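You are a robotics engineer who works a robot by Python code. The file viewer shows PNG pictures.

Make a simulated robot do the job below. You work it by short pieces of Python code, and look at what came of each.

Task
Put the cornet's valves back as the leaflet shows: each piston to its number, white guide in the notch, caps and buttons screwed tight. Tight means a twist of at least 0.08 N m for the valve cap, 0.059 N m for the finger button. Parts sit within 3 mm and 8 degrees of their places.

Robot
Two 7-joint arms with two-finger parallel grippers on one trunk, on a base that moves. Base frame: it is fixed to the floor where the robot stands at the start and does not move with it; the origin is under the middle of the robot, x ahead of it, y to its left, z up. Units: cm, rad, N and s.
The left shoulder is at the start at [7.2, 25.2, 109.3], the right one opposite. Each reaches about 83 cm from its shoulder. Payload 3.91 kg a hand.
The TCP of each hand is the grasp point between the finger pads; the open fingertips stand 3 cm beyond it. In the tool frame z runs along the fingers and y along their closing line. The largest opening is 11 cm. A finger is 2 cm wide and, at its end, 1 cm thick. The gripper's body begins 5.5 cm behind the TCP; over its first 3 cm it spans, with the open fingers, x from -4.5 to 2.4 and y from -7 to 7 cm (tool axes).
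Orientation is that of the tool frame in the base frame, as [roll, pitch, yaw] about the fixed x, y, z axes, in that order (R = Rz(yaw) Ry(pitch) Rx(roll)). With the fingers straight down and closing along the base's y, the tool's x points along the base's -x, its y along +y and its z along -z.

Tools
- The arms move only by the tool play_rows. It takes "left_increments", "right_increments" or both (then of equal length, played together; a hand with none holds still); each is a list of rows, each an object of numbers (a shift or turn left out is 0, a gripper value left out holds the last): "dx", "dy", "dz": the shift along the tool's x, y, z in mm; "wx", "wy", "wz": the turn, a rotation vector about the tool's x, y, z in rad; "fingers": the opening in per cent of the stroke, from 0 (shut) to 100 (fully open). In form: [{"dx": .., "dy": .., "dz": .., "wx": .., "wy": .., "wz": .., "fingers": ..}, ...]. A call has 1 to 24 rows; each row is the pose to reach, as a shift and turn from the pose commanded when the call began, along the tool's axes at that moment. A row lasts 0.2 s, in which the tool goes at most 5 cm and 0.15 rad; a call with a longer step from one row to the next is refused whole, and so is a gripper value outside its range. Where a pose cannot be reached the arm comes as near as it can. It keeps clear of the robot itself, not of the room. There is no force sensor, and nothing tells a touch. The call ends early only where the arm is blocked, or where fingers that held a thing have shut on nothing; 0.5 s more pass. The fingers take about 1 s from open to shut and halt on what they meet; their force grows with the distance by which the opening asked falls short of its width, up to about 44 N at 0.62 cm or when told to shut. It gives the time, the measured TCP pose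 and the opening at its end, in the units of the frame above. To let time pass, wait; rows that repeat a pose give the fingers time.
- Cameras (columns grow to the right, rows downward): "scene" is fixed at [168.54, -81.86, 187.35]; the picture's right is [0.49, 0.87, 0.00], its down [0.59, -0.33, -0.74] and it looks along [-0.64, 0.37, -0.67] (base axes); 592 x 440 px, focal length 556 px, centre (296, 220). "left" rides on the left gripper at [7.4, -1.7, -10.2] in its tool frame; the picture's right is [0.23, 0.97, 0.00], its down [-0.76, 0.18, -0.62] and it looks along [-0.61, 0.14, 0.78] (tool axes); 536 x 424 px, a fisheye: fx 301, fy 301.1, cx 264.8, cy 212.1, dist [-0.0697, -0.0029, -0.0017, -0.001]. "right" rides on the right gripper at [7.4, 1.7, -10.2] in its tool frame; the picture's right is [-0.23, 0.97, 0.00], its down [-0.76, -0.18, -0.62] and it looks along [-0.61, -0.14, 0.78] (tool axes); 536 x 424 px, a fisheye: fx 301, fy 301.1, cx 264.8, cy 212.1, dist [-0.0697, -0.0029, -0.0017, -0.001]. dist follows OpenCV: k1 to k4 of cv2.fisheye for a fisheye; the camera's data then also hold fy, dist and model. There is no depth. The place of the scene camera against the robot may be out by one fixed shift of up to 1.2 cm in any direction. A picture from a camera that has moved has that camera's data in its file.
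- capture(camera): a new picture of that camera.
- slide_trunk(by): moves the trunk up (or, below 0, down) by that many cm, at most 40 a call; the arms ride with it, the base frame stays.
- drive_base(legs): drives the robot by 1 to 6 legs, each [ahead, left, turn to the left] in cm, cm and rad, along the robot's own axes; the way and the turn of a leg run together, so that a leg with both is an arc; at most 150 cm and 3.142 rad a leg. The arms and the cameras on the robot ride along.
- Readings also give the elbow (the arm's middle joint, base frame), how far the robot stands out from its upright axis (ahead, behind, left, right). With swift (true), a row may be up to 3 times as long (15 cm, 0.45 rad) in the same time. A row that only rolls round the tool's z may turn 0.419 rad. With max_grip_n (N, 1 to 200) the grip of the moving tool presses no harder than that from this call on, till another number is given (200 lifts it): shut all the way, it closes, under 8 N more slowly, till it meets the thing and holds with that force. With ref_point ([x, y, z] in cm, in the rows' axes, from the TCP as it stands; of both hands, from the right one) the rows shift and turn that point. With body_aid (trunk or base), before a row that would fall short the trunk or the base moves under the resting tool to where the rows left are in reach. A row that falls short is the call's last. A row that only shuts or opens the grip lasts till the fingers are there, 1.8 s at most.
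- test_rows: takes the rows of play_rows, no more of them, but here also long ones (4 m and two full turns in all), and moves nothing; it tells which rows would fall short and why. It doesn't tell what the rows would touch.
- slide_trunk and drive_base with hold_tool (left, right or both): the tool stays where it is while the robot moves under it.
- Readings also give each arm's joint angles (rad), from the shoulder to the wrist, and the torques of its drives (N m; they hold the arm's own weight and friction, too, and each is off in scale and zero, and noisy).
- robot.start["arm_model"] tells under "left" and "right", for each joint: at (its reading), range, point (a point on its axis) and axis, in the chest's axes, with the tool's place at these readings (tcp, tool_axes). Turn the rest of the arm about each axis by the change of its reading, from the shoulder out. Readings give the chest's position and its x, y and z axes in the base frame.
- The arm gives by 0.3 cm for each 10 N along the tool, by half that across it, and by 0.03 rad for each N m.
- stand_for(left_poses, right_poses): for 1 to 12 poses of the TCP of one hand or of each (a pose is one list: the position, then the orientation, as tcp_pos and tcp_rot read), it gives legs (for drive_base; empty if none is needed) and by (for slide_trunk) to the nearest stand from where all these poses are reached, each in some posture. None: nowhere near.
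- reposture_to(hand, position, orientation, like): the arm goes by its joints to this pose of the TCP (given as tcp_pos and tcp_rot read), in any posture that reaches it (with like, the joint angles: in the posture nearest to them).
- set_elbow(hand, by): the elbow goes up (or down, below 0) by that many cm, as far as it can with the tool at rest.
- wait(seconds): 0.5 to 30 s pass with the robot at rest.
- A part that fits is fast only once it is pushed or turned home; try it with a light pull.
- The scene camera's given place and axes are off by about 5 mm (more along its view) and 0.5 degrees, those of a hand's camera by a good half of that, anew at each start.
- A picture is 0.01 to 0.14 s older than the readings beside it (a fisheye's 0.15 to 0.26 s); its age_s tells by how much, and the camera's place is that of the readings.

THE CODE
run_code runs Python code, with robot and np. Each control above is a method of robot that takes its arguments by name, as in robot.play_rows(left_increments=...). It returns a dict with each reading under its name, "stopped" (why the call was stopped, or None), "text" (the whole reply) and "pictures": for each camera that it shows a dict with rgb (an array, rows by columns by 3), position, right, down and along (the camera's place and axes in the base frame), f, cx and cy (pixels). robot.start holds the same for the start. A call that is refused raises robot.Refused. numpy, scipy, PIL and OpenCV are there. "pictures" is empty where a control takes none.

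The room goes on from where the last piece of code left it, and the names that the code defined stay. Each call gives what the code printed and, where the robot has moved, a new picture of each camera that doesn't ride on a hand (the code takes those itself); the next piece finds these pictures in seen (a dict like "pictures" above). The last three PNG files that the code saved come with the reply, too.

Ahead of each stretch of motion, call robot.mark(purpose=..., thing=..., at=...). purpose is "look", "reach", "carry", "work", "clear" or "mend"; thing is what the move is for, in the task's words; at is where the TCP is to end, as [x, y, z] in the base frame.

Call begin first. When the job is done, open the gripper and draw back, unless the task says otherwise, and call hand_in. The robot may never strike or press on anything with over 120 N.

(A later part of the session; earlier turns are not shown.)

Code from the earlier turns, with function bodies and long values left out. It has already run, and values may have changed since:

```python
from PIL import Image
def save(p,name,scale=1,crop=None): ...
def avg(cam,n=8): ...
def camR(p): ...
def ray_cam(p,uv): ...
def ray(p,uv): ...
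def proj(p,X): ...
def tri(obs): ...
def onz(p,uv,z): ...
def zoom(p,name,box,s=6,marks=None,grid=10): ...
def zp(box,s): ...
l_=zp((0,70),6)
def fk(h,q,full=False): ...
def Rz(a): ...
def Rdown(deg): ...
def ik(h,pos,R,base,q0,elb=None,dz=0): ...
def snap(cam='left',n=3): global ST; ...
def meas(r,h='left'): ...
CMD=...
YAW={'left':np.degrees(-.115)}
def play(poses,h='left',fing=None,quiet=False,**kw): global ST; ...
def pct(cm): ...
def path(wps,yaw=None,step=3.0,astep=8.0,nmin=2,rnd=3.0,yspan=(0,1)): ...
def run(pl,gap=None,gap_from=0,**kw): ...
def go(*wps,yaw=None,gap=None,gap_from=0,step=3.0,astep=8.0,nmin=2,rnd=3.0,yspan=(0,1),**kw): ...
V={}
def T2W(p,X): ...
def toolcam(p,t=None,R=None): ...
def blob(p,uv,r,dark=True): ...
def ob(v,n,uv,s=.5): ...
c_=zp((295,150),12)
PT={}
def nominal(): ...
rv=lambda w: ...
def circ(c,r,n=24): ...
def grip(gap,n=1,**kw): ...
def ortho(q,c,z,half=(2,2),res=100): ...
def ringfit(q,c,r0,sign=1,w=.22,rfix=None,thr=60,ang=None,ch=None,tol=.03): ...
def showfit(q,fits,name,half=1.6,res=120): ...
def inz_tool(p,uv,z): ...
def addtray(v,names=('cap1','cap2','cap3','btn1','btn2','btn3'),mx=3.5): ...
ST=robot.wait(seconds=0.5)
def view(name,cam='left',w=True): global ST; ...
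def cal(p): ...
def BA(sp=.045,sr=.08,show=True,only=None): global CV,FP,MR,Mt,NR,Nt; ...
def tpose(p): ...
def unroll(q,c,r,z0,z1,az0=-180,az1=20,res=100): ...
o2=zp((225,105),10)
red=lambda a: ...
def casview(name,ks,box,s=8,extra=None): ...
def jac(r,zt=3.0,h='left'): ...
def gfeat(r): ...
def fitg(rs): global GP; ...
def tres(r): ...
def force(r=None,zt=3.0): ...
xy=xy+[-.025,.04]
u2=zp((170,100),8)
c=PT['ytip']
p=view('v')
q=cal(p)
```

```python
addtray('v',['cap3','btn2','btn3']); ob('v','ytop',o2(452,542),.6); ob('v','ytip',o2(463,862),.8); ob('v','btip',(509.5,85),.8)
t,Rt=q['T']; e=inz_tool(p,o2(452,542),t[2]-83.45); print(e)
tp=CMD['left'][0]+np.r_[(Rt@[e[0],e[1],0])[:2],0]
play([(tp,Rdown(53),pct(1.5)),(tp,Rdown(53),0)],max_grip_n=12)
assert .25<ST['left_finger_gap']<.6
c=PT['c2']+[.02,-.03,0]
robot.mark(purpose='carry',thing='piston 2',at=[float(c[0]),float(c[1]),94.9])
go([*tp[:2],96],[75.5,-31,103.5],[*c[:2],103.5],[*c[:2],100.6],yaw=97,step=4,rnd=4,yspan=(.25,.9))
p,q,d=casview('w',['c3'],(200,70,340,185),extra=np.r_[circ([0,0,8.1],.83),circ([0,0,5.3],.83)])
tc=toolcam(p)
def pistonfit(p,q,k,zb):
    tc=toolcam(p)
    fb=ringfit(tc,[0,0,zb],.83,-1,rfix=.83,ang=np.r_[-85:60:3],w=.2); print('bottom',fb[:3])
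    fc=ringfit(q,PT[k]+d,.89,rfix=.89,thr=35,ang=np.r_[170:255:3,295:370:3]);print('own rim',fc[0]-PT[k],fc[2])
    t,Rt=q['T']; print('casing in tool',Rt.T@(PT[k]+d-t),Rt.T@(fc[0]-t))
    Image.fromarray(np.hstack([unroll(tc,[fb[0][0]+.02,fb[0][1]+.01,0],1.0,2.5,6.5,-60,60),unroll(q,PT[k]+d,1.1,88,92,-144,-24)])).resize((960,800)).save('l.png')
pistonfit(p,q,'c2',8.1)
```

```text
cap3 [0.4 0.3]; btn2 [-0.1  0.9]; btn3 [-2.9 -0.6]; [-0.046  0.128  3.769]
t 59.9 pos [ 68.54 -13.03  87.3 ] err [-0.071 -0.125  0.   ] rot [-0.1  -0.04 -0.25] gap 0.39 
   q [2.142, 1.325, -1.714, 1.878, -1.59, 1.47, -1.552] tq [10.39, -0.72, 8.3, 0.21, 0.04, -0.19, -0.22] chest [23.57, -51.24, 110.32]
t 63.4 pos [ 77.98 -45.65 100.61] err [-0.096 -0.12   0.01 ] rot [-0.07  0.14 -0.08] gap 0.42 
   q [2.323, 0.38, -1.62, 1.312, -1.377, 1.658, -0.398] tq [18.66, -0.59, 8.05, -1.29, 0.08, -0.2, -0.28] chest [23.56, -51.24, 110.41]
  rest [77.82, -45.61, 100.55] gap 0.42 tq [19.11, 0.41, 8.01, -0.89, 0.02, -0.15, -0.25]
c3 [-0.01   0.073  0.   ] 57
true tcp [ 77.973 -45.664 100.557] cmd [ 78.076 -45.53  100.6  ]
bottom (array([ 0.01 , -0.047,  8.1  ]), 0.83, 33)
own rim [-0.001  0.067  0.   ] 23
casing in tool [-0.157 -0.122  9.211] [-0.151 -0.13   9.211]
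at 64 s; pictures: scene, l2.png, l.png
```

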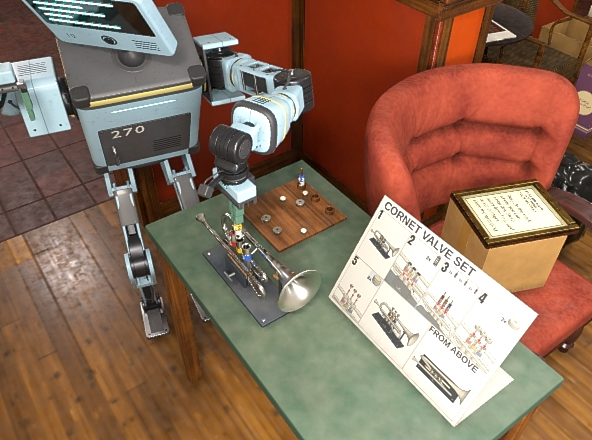

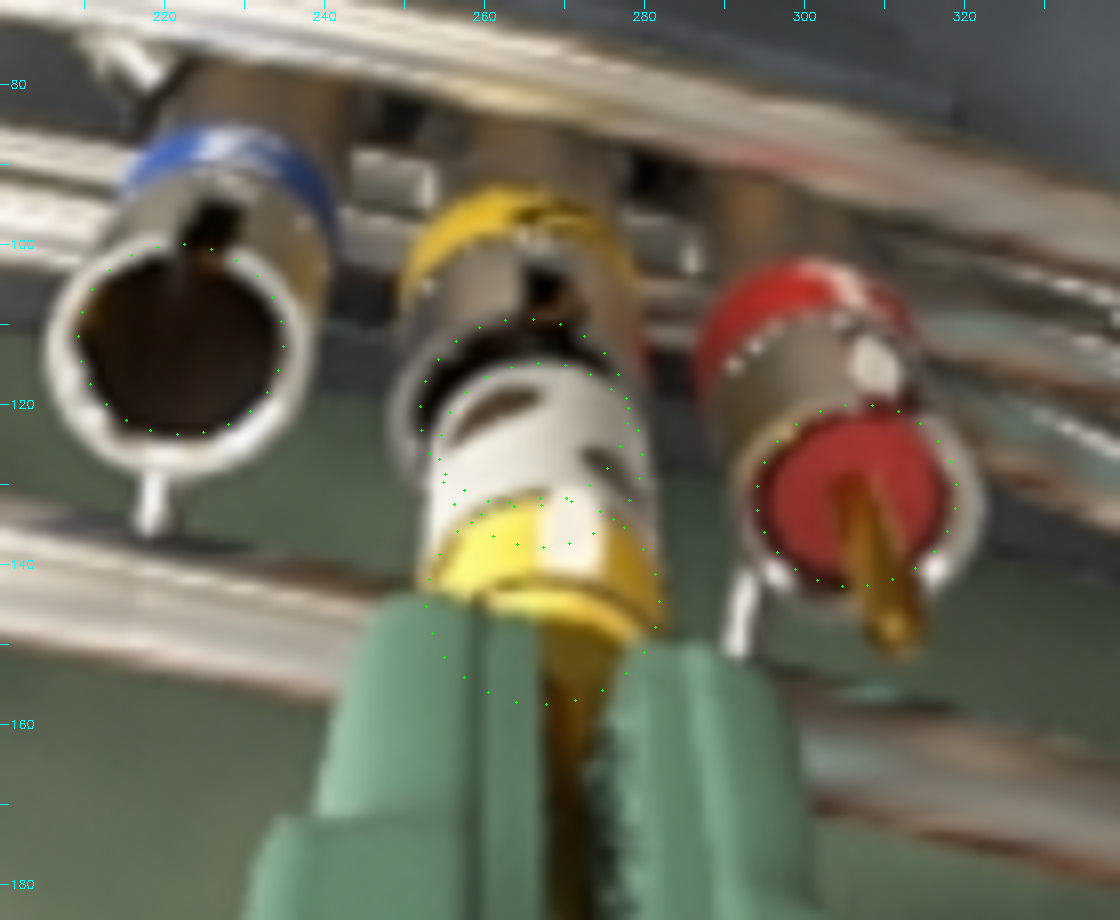

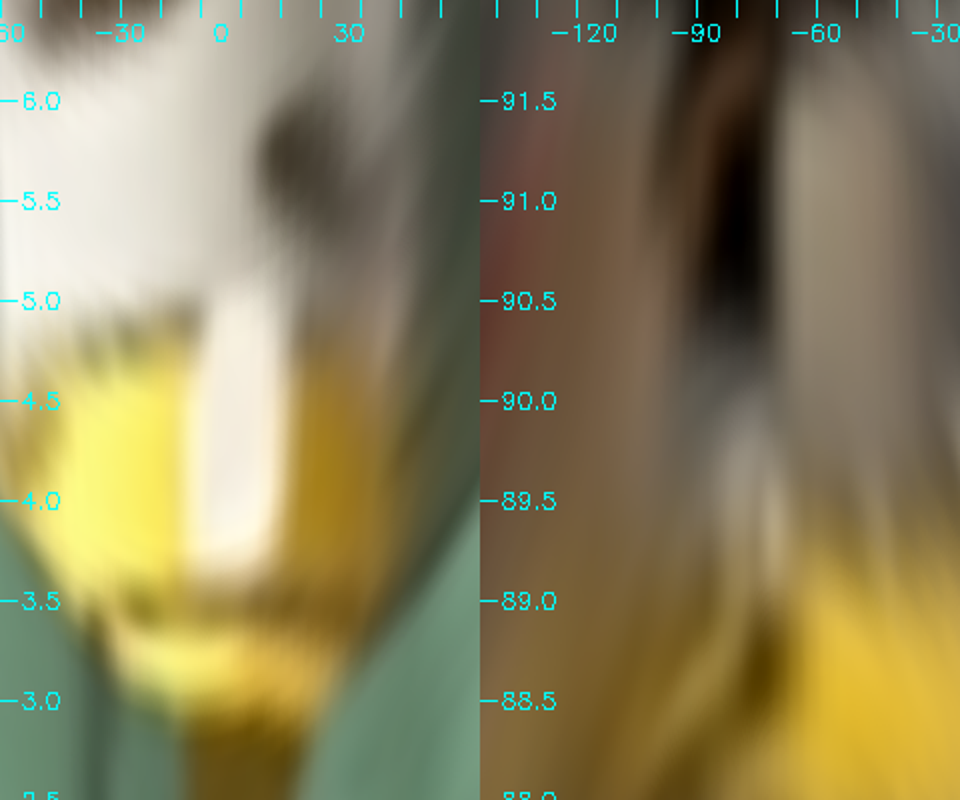

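```python
w2=zp((200,70),8); ob('w','s1',w2(897,630),.7)
xy=np.array([78.08,-45.42])
go([*xy,100.2],[*xy,98.9],yaw=95.5,step=.5,rnd=.2,yspan=(0,.4))
p,q,d=casview('x',['c3'],(200,80,340,195)); print(force(zt=7.5))
```

```text
t 65.2 pos [ 78.1  -45.51  98.99] err [ 0.02 -0.09  0.09] rot [-0.08  0.2  -0.07] gap 0.42 
   q [2.295, 0.386, -1.627, 1.326, -1.395, 1.634, -0.419] tq [18.82, 0.41, 7.92, -0.57, -0.02, -0.37, -0.18] chest [23.56, -51.26, 110.41]
  rest [78.1, -45.51, 98.99] gap 0.42 tq [19.17, 0.36, 8.21, -0.85, -0.03, -0.3, -0.23]
c3 [-0.02   0.046  0.   ] 59
true tcp [ 78.094 -45.549  98.895] cmd [ 78.08 -45.42  98.9 ]
[-0.172  0.232 -0.598 -0.002]
at 66 s; pictures: scene, l2.png
```

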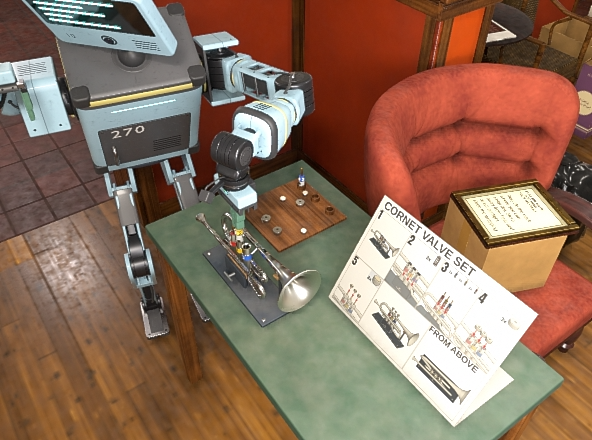

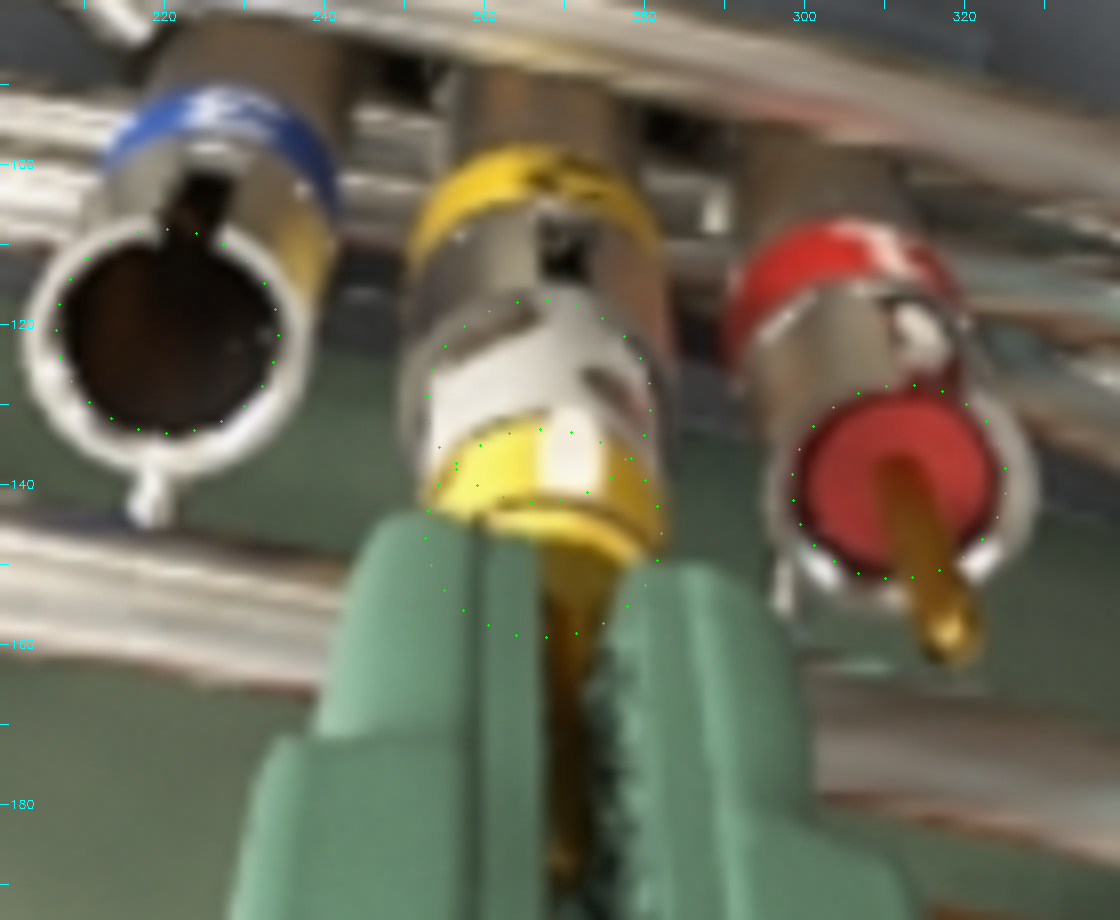

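```python
x2=zp((200,80),8); ob('x','s1',x2(951,630),.7)
xy=xy+[-.02,.015]
go([*xy,95.8],step=.8); F=force(zt=6); print(F); assert F[2]<2.5
go([*xy,94.85],step=.4)
p,q,d=casview('y',['c3'],(190,100,350,220),7); print(force(zt=6))
```

```text
t 67.3 pos [ 78.06 -45.5   95.7 ] err [ 0.    -0.095 -0.1  ] rot [-0.08  0.2  -0.07] gap 0.42 
   q [2.246, 0.396, -1.646, 1.351, -1.431, 1.587, -0.408] tq [19.09, 0.38, 8.08, -0.59, -0.06, -0.22, -0.23] chest [23.56, -51.26, 110.41]
[-0.12  -0.09  -0.231  0.001]
t 68.3 pos [ 78.04 -45.53  94.79] err [-0.02  -0.125 -0.06 ] rot [-0.13  0.14 -0.07] gap 0.42 
   q [2.234, 0.398, -1.649, 1.356, -1.442, 1.571, -0.407] tq [17.51, 0.6, 7.65, -0.57, -0.16, -0.3, -0.27] chest [23.55, -51.27, 110.41]
  rest [78.03, -45.52, 94.79] gap 0.42 tq [17.89, 0.32, 7.39, -0.63, -0.01, -0.13, -0.24]
c3 [-0.045  0.022  0.   ] 58
true tcp [ 78.091 -45.496  94.816] cmd [ 78.06  -45.405  94.85 ]
[ 0.203 -0.316  1.842  0.003]
at 69 s; pictures: scene, l2.png
```

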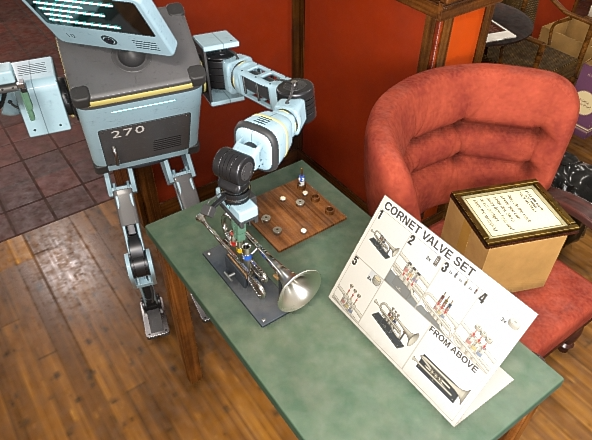

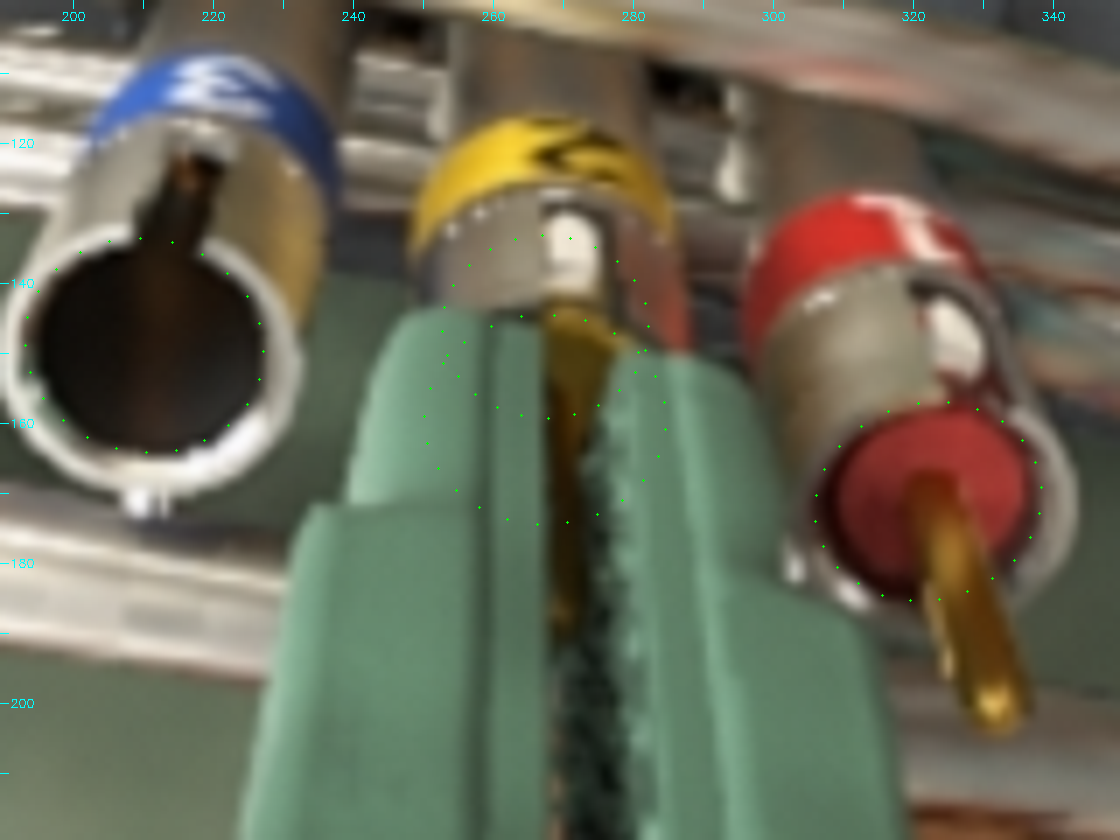

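```python
y2=zp((190,100),7); ob('y','s1',y2(994,699),.7)
def test(pl):
    p0,R0_=CMD['left']; rows=[]
    for ps,yw in pl:
        d=R0_.T@(np.array(ps)-p0)*10; rows.append(dict(dx=float(d[0]),dy=float(d[1]),dz=float(d[2]),wz=float(-np.radians(yw-YAW['left']))))
    return robot.test_rows(left_increments=rows)['text']
c=PT['btip']+[0,.05,0]
pl=path([[*xy,101.5],[56,-16.5,96],[*c[:2],92],[*c[:2],87.3]],yaw=103,step=4,rnd=3.5,yspan=(.15,.85))
print(test(pl))
robot.mark(purpose='clear',thing='piston 2',at=[78.1,-45.4,99])
grip(2.0)
p=view('z',w=False); zoom(p,'l3.png',(190,100,350,220),6)
robot.mark(purpose='reach',thing='piston 3',at=[float(c[0]),float(c[1]),87.3])
run(pl)
p=view('A'); save(p,'l.png',2); q=cal(p); c=PT['btip']
zoom(p,'l2.png',(225,105,315,215),10,marks=proj(q,np.r_[circ(c,.25,8),circ([*c[:2],83.45],.83),circ([*c[:2],81.95],.83)]))
```

```text
every row is in reach
t 69.4 pos [ 78.17 -45.44  94.7 ] err [ 0.11  -0.035 -0.15 ] rot [-0.07  0.14 -0.07] gap 1.99 
   q [2.231, 0.396, -1.651, 1.351, -1.442, 1.571, -0.408] tq [18.98, -0.37, 8.17, -0.58, -0.02, -0.2, -0.25] chest [23.56, -51.27, 110.41]
t 73.2 pos [ 54.69 -14.51  87.46] err [-0.016 -0.023  0.16 ] rot [-0.02 -0.16 -0.35] gap 1.99 
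   q [2.154, 1.649, -1.735, 2.391, -1.656, 1.497, -0.489] tq [4.73, -0.34, 6.49, 1.16, -0.12, -0.26, -0.28] chest [23.64, -51.19, 110.29]
  rest [54.66, -14.51, 87.49] gap 1.99 tq [5.44, -0.12, 6.85, 0.69, 0.05, -0.18, -0.22]
at 74 s; pictures: scene, l3.png, l.png, l2.png
```

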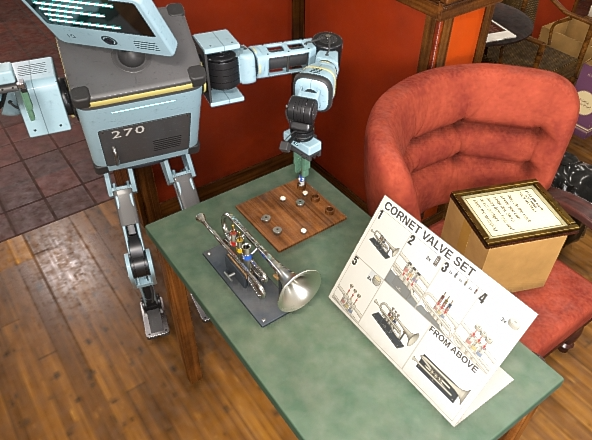

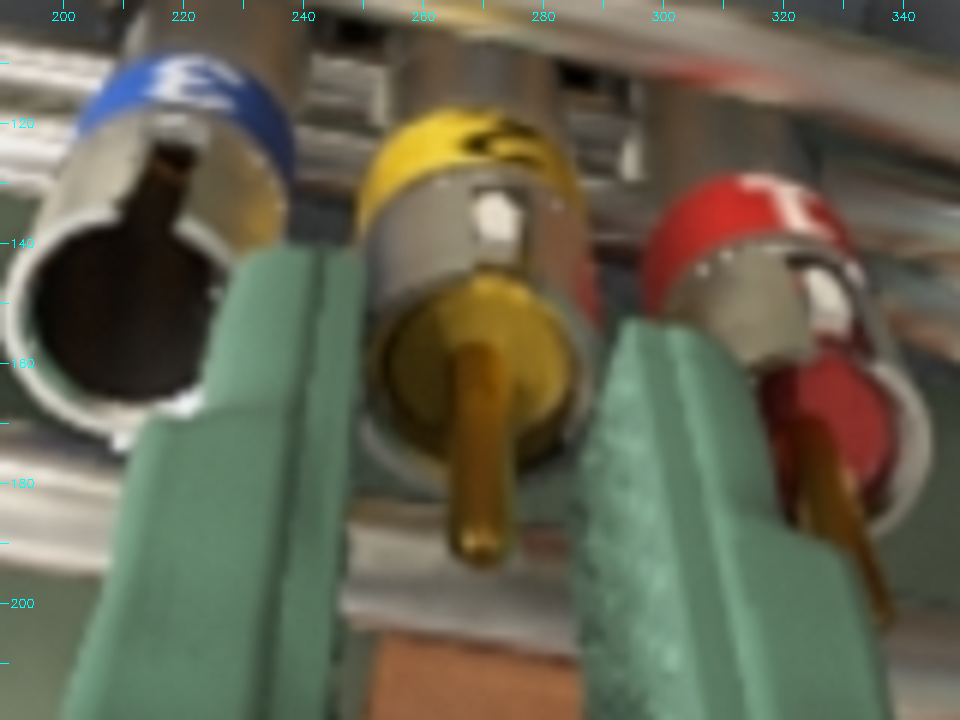

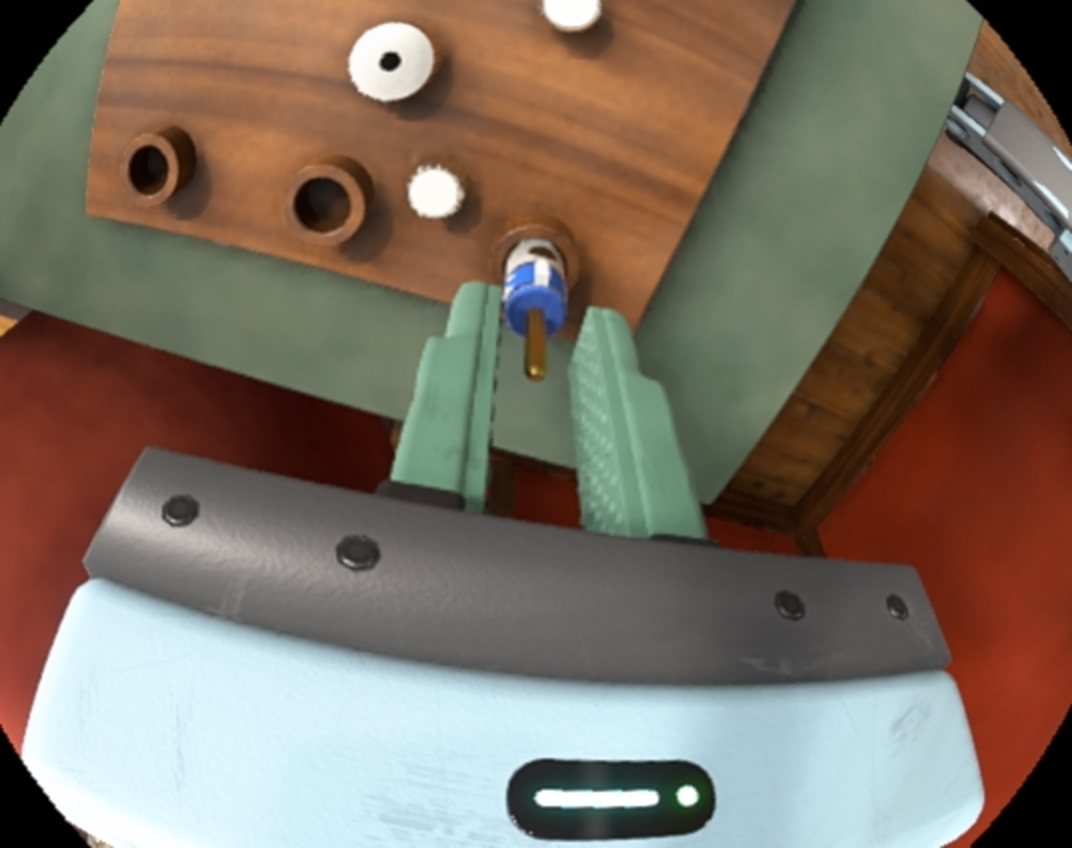

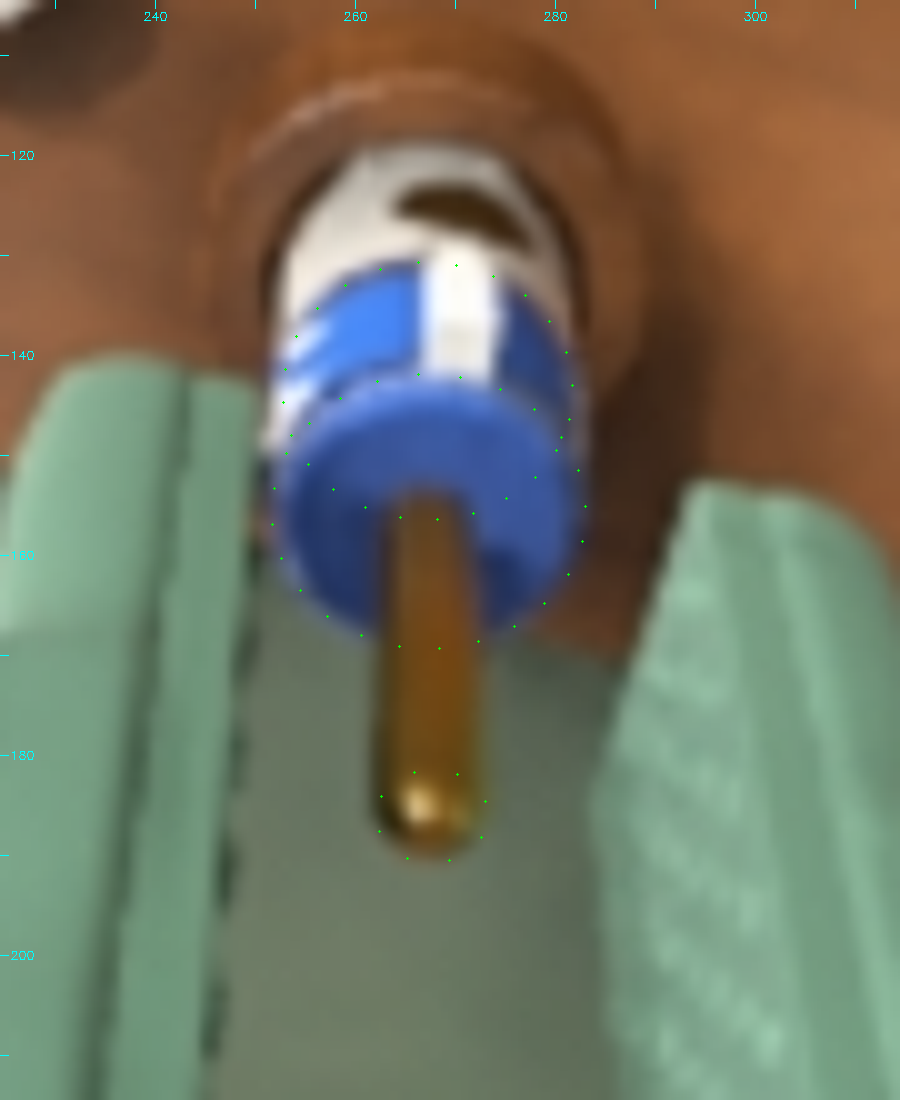

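```python
addtray('A',['cap3','btn2']); ob('A','btop',o2(426,507),.6); ob('A','btip',o2(429,812),.8); ob('A','trayC',(42.7,106.5),1.2)
t,Rt=q['T']; e=inz_tool(p,o2(426,507),t[2]-83.45); print(e)
grip(0,max_grip_n=12); tp=CMD['left'][0]
assert .25<ST['left_finger_gap']<.6
c=PT['c3']+[.03,.05,0]
robot.mark(purpose='carry',thing='piston 3',at=[float(c[0]),float(c[1]),95.0])
go([*tp[:2],96],[71,-31,103.5],[*c[:2],103.5],[*c[:2],100.7],yaw=96,step=4,rnd=4,yspan=(.25,.9))
p=view('B'); q=cal(p); d=np.zeros(3)
zoom(p,'l2.png',(235,70,375,185),8,marks=np.r_[proj(q,np.vstack([circ(PT[k],.89) for k in['c1','c2','c3']])),proj(toolcam(p),np.r_[circ([0,0,8.2],.83),circ([0,0,5.4],.83)])])
pistonfit(p,q,'c3',8.2)
fits=[ringfit(q,PT[k],.89,rfix=.89,thr=35) for k in ['c1','c2','c3']]
for f,k in zip(fits,['c1','c2','c3']): print(f[0]-PT[k],f[2])
showfit(q,fits,'l3.png');
```

```text
cap3 [ 0.2 -0. ]; btn2 [-0.6  0.6]; [ 0.047 -0.034  3.923]
t 75.5 pos [ 54.66 -14.51  87.5 ] err [-0.046 -0.023  0.2  ] rot [-0.08 -0.17 -0.35] gap 0.42 
   q [2.154, 1.651, -1.735, 2.391, -1.656, 1.497, -0.489] tq [4.98, -1.04, 6.82, 0.57, -0.01, -0.19, -0.21] chest [23.63, -51.2, 110.29]
t 79.4 pos [ 81.23 -45.15 100.68] err [ 0.142 -0.01  -0.02 ] rot [-0.27 -0.18 -0.11] gap 0.42 
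   q [2.306, 0.326, -1.609, 1.143, -1.403, 1.672, -0.529] tq [19.37, 0.53, 7.47, -0.83, -0.06, -0.27, -0.17] chest [23.64, -51.18, 110.29]
  rest [81.21, -45.15, 100.68] gap 0.42 tq [19.91, 0.61, 7.45, -0.84, 0.03, -0.16, -0.25]
bottom (array([ 0.042, -0.003,  8.2  ]), 0.83, 38)
own rim [-0.047  0.089  0.   ] 30
casing in tool [-0.043  0.061  9.324] [-0.136  0.099  9.323]
[-0.075  0.082  0.   ] 45
[-0.064  0.058  0.   ] 56
[-0.055  0.091  0.   ] 23
at 80 s; pictures: scene, l2.png, l.png, l3.png
```

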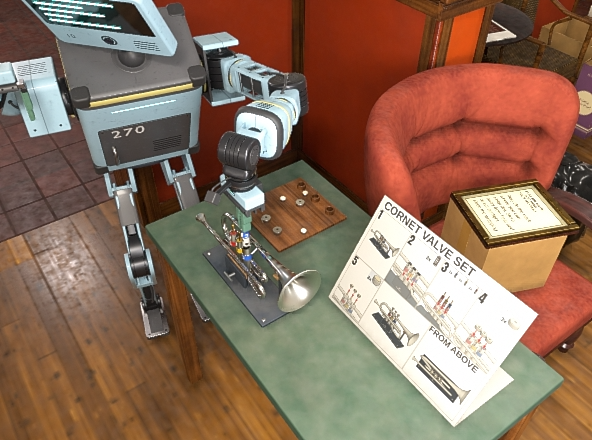

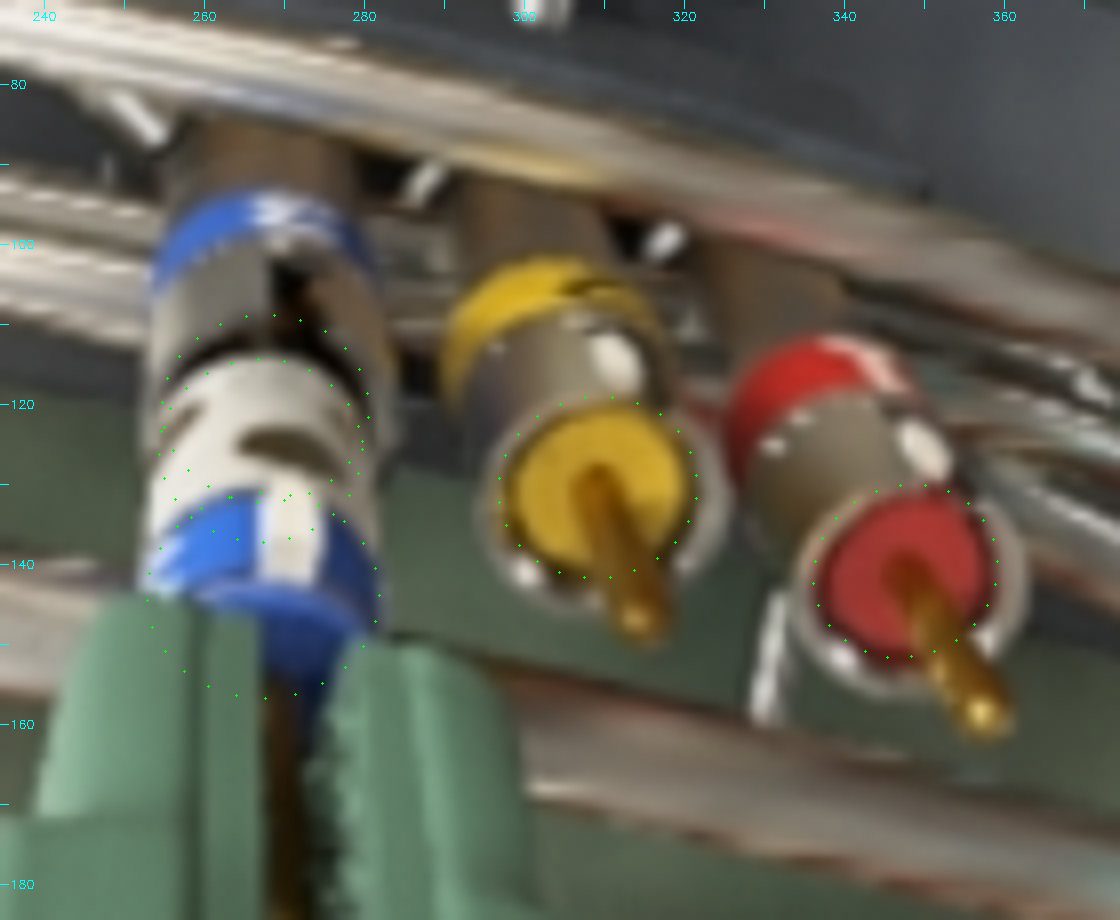

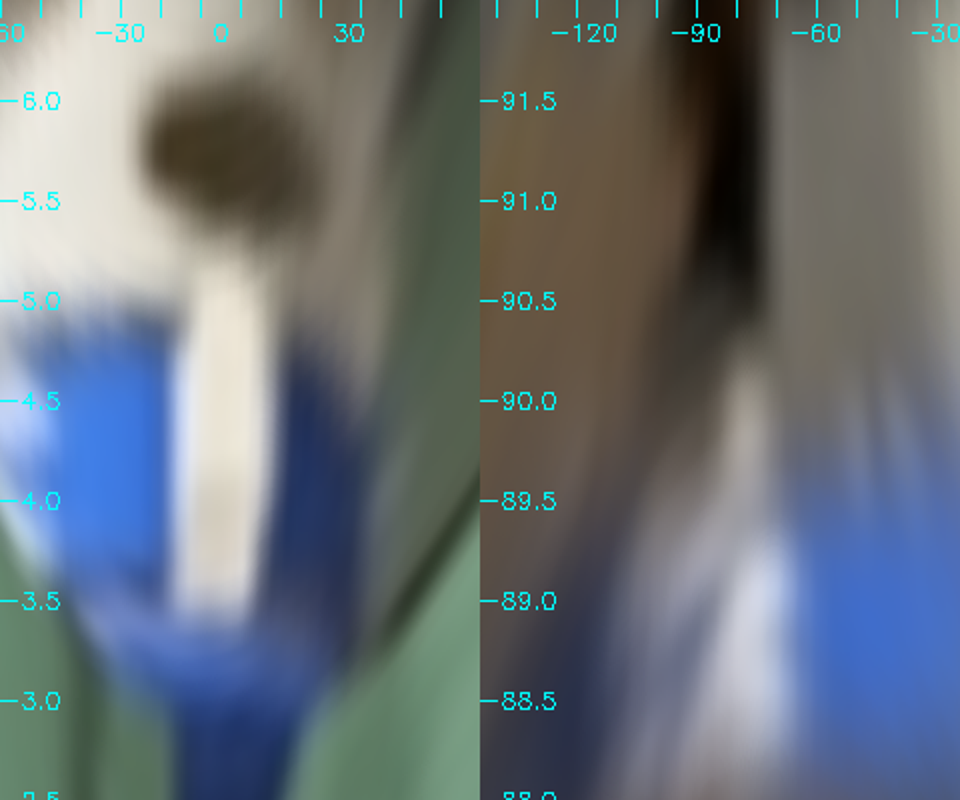

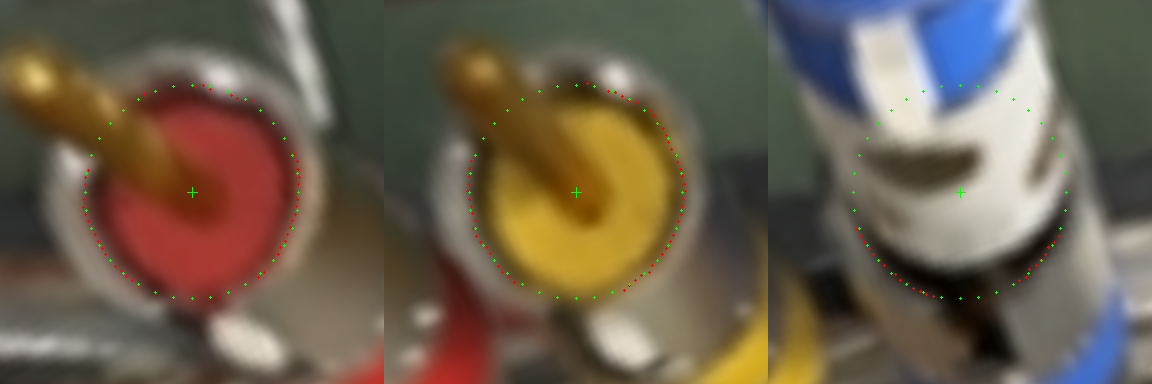

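```python
B2=zp((235,70),8); ob('B','s1',B2(983,711),.7); ob('B','s2',B2(640,615),.7)
for f,k in zip(fits,['c1','c2','c3']): ob('B',k,proj(q,f[0]),.6)
xy=CMD['left'][0][:2]+[-.105,.135]
go([*xy,100.3],[*xy,99.0],yaw=92,step=.5,rnd=.2,yspan=(0,.4))
p=view('C'); print(force(zt=7.5)); zoom(p,'l2.png',(235,80,375,195),8)
```

```text
t 81.2 pos [ 81.03 -45.03  98.91] err [ 0.047 -0.025 -0.09 ] rot [-0.4  -0.11 -0.01] gap 0.42 
   q [2.278, 0.342, -1.613, 1.175, -1.419, 1.648, -0.586] tq [19.39, 0.61, 7.28, -0.7, -0.15, -0.06, -0.21] chest [23.62, -51.2, 110.29]
  rest [81.04, -45.03, 98.91] gap 0.42 tq [20.06, -0.03, 7.44, -1.03, -0.19, -0.08, -0.23]
[-0.22  -0.786 -0.672 -0.002]
at 82 s; pictures: scene, l2.png
```

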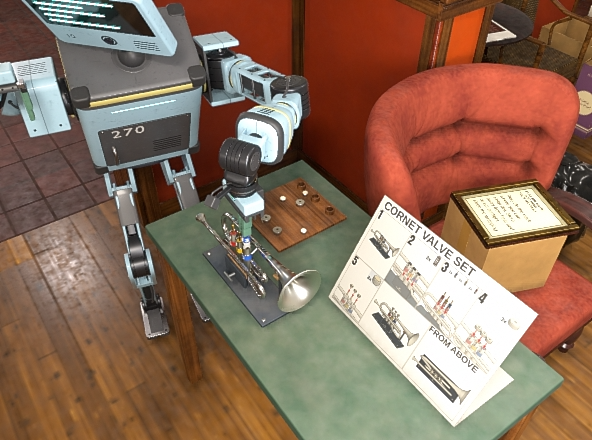

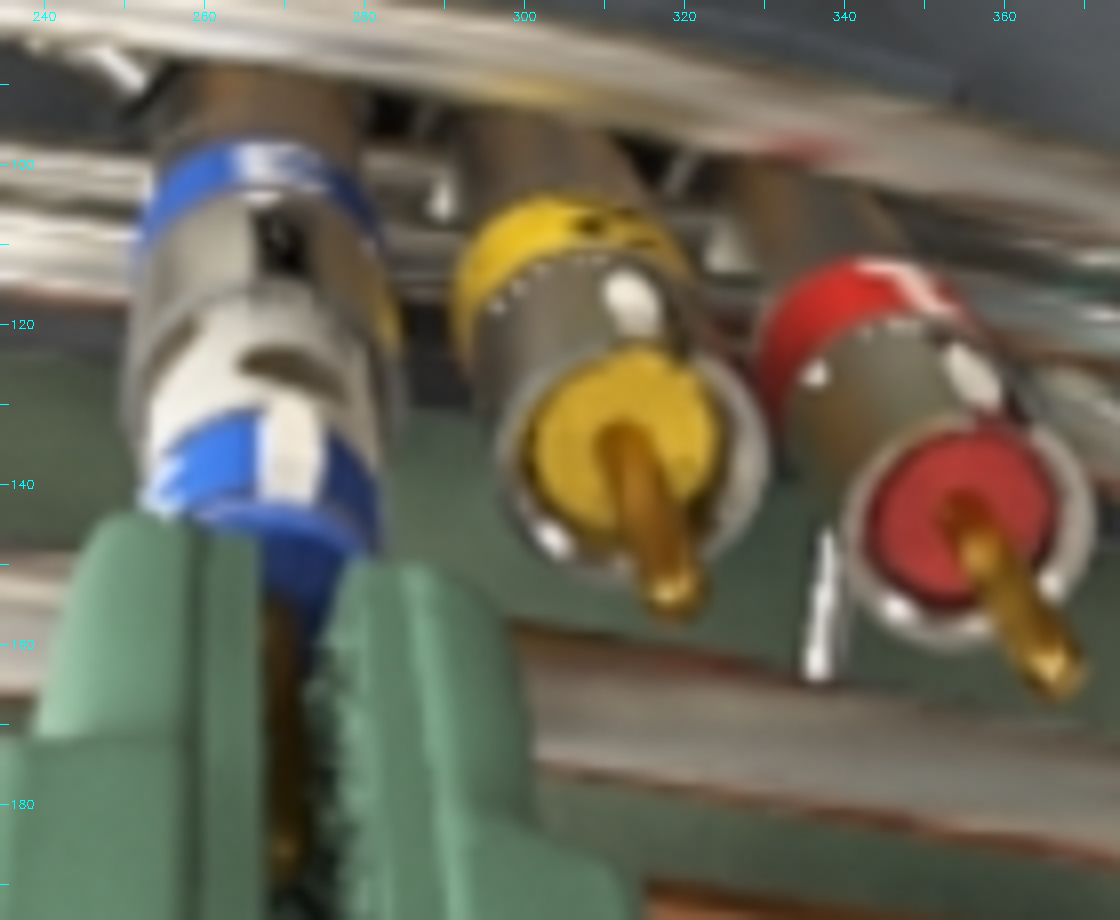

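```python
C2=zp((235,80),8); ob('C','s1',C2(1052,668),.7); ob('C','s2',C2(673,590),.7)
xy=xy+[-.01,-.03]
go([*xy,95.9],step=.8); F=force(zt=6); print(F); assert F[2]<2.5
go([*xy,95.0],step=.4); F=force(zt=6); print(F); assert F[2]<5
robot.mark(purpose='clear',thing='piston 3',at=[81,-45.1,99])
grip(2.0)
p=view('D'); q=cal(p); zoom(p,'l2.png',(235,100,395,230),7)
fits=[ringfit(q,PT[k],.89,rfix=.89,thr=25) for k in ['c1','c3']]
for f,k in zip(fits,['c1','c3']): print(f[0]-PT[k],f[2])
showfit(q,fits,'l3.png');
```

```text
t 83.4 pos [ 80.92 -45.21  95.93] err [-0.053 -0.175  0.03 ] rot [ 0.01 -0.26 -0.18] gap 0.42 
   q [2.246, 0.351, -1.648, 1.203, -1.436, 1.595, -0.571] tq [19.56, 0.4, 6.57, -0.27, 0.01, 0.46, -0.17] chest [23.66, -51.35, 110.3]
[ 1.7   -2.162  0.343 -0.048]
t 84.2 pos [ 80.97 -45.08  94.98] err [-0.003 -0.045 -0.02 ] rot [ 0.13 -0.37 -0.18] gap 0.42 
   q [2.232, 0.351, -1.653, 1.21, -1.447, 1.581, -0.567] tq [18.58, 0.84, 6.75, -0.18, 0.2, 0.44, -0.24] chest [23.66, -51.34, 110.31]
[ 2.229 -1.714  1.166  0.01 ]
t 84.9 pos [ 80.8  -45.14  94.98] err [-0.173 -0.105 -0.02 ] rot [-0.4  -0.05 -0.12] gap 2.01 
   q [2.231, 0.356, -1.649, 1.213, -1.442, 1.58, -0.569] tq [20.0, -0.69, 7.59, -1.05, 0.04, -0.11, -0.26] chest [23.64, -51.33, 110.31]
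  rest [80.81, -45.15, 95.01] gap 2.01 tq [19.89, -0.37, 7.43, -0.72, -0.01, -0.19, -0.25]
[ 0.014 -0.032  0.   ] 61
[-0.009 -0.063  0.   ] 31
at 85 s; pictures: scene, l2.png, l3.png
```

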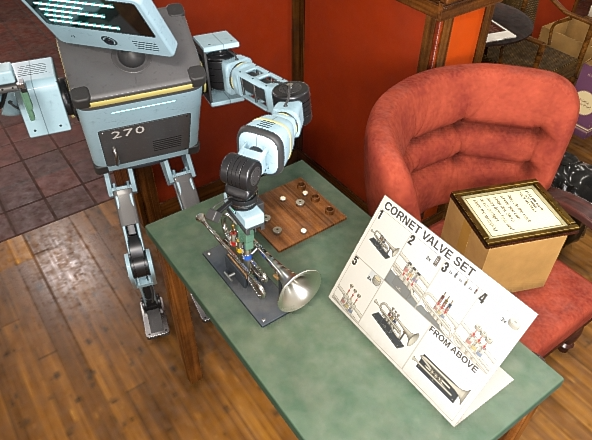

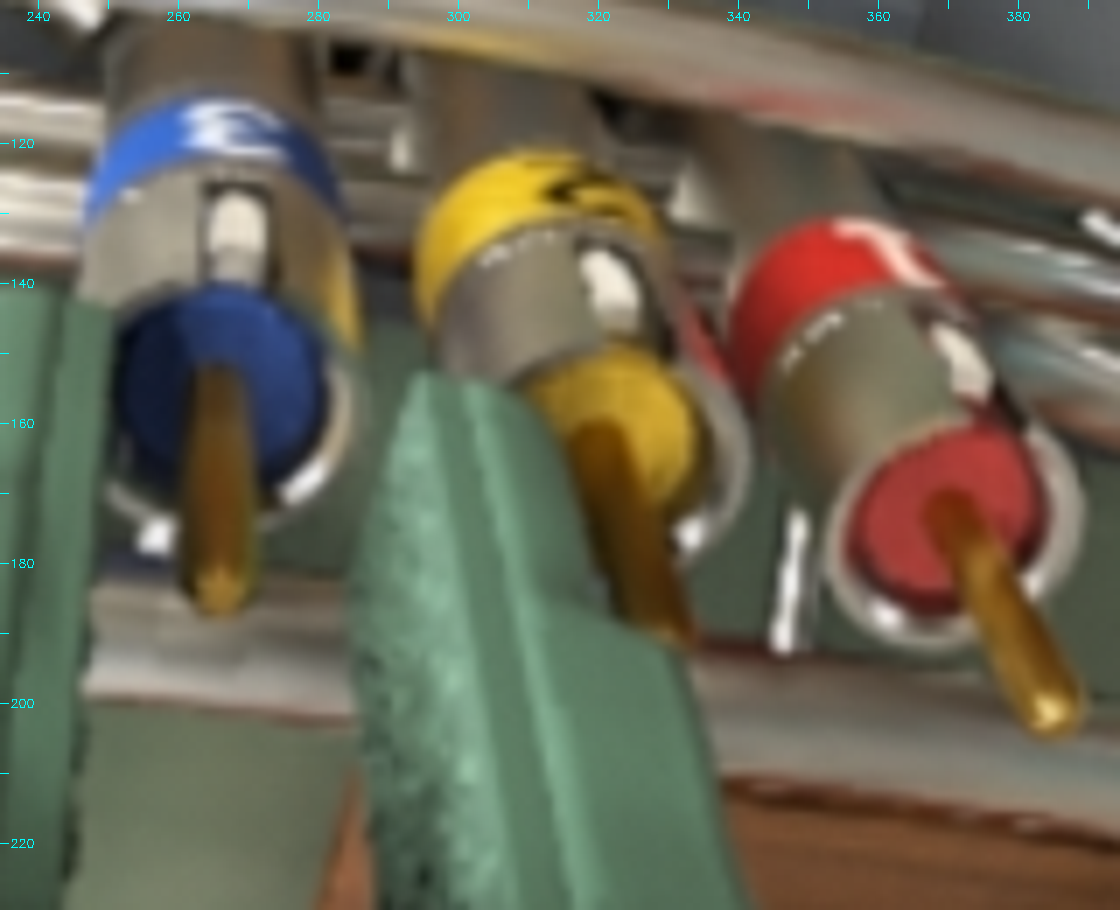

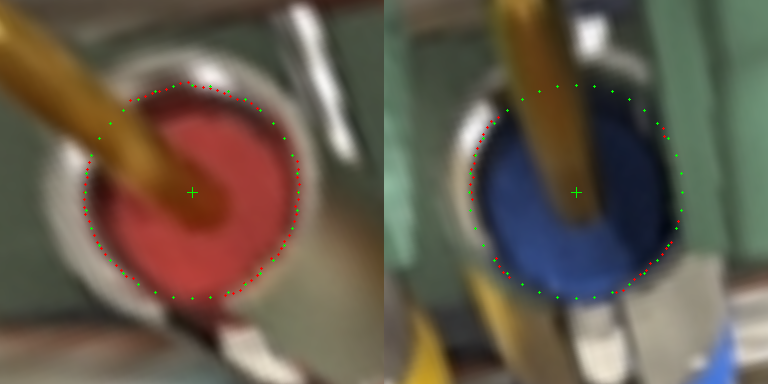

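```python
D2=zp((235,100),7); ob('D','s1',D2(1051,704),.7); ob('D','s3',D2(218,585),.7)
for f,k in zip(fits,['c1','c3']): ob('D',k,proj(q,f[0]),.5)
z2=zp((190,100),6); ob('z','s2',z2(480,540),.7); f=ringfit(cal(V['z']),PT['c3'],.89,rfix=.89); ob('z','c3',proj(cal(V['z']),f[0]),.4)
import time;t0=time.time()
BA(only=['c','s1','s2','btn','trayA']);print(time.time()-t0)
ex=(PT['c3']-PT['c1']);ex/=np.linalg.norm(ex);ey=np.cross([0,0,1],ex)
def line2(obs):
    A=[];b=[]
    for v,uv in obs:
        o,d=ray(CV[v],uv);o=o-PT['c2'];n=np.array([d[2],-d@ey]);n/=np.linalg.norm(n);A.append(n);b.append(n@[o@ey,o[2]])
    return np.linalg.lstsq(np.array(A),np.array(b),rcond=None)[0]
print('bell tube',line2([('i',(220,159)),('q',(220,139)),('a',c_(650,620)),('0',l_(195,890))]))
print('lead pipe',line2([('i',(240,77)),('a',c_(185,620)),('0',l_(85,620))]))
print('outer',ringfit(CV['u'],PT['c2'],1.15,-1)[:3],ringfit(CV['j'],PT['c3'],1.15,-1)[:3])
zoom(V['c'],'l.png',(115,190,175,245),14,marks=proj(CV['c'],np.r_[circ(PT['cap2'],1.27),circ(PT['cap2']-[0,0,1.2],1.27)]))
zoom(V['l'],'l2.png',(135,70,195,120),14,marks=proj(CV['l'],np.r_[circ(PT['btn3'],.8),circ(PT['btn3']-[0,0,1.2],.8)]))
im=Image.fromarray(V['q']['rgb']).crop((0,135,100,290)).rotate(180).resize((700,1085),Image.BICUBIC);im.save('l3.png')
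```

```text
chi2 119 323 Mt [  7.269  -1.873 -10.18 ] [0.036 0.022 0.099] dr [-0.086 -0.154 -0.192] [0.074 0.078 0.064] fp [-0.015  0.099 -0.007]
btn1 [ 57.575 -22.521  80.139] [0.036 0.041 0.108]
btn2 [ 58.517 -15.417  80.138] [0.037 0.046 0.11 ]
btn3 [ 72.613 -24.138  80.152] [0.033 0.041 0.109]
c1 [ 75.047 -45.779  91.354] [0.027 0.039 0.113]
c2 [ 78.044 -45.469  91.35 ] [0.02  0.038 0.113]
c3 [ 81.038 -45.158  91.346] [0.02  0.04  0.114]
cap1 [ 62.67  -30.719  80.124] [0.024 0.033 0.105]
cap2 [ 68.643 -30.32   80.111] [0.028 0.035 0.106]
cap3 [ 61.414 -18.794  80.123] [0.026 0.036 0.106]
s1 [ 74.974 -45.747  93.762] [0.055 0.068 0.151]
s2 [ 78.003 -45.42   93.702] [0.072 0.125 0.249]
trayA [ 52.584 -35.75   78.891] [0.051 0.052 0.115]
{('v', 'btn3'): array([2.6, 0.5])}
y [0.019 0.001 0.006] [ 0.002 -0.007  0.004] vs cmd [ 0.006 -0.063 -0.03 ]
z [-0.002 -0.053 -0.037] [-0.009  0.008 -0.006] vs cmd [ 0.039 -0.115 -0.165]
A [0.008 0.017 0.   ] [ 0.007 -0.005  0.011] vs cmd [-0.014 -0.018  0.071]
B [ 0.031 -0.028 -0.024] [-0.014 -0.023  0.006] vs cmd [ 0.056 -0.063 -0.057]
C [ 0.002 -0.01  -0.008] [-0.002 -0.004  0.004] vs cmd [ 0.025 -0.038 -0.059]
D [-0.006  0.051  0.031] [0.007 0.003 0.001] vs cmd [-0.072 -0.029  0.021]
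1.7630314826965332
bell tube [ 3.006 -1.109]
lead pipe [-2.179 -4.189]
outer (array([ 78.007, -45.379,  91.35 ]), np.float64(1.1496586439878256), 46) (array([ 81.034, -45.084,  91.346]), np.float64(1.1468283980444935), 64)
at 85 s; pictures: l.png, l2.png, l3.png
```

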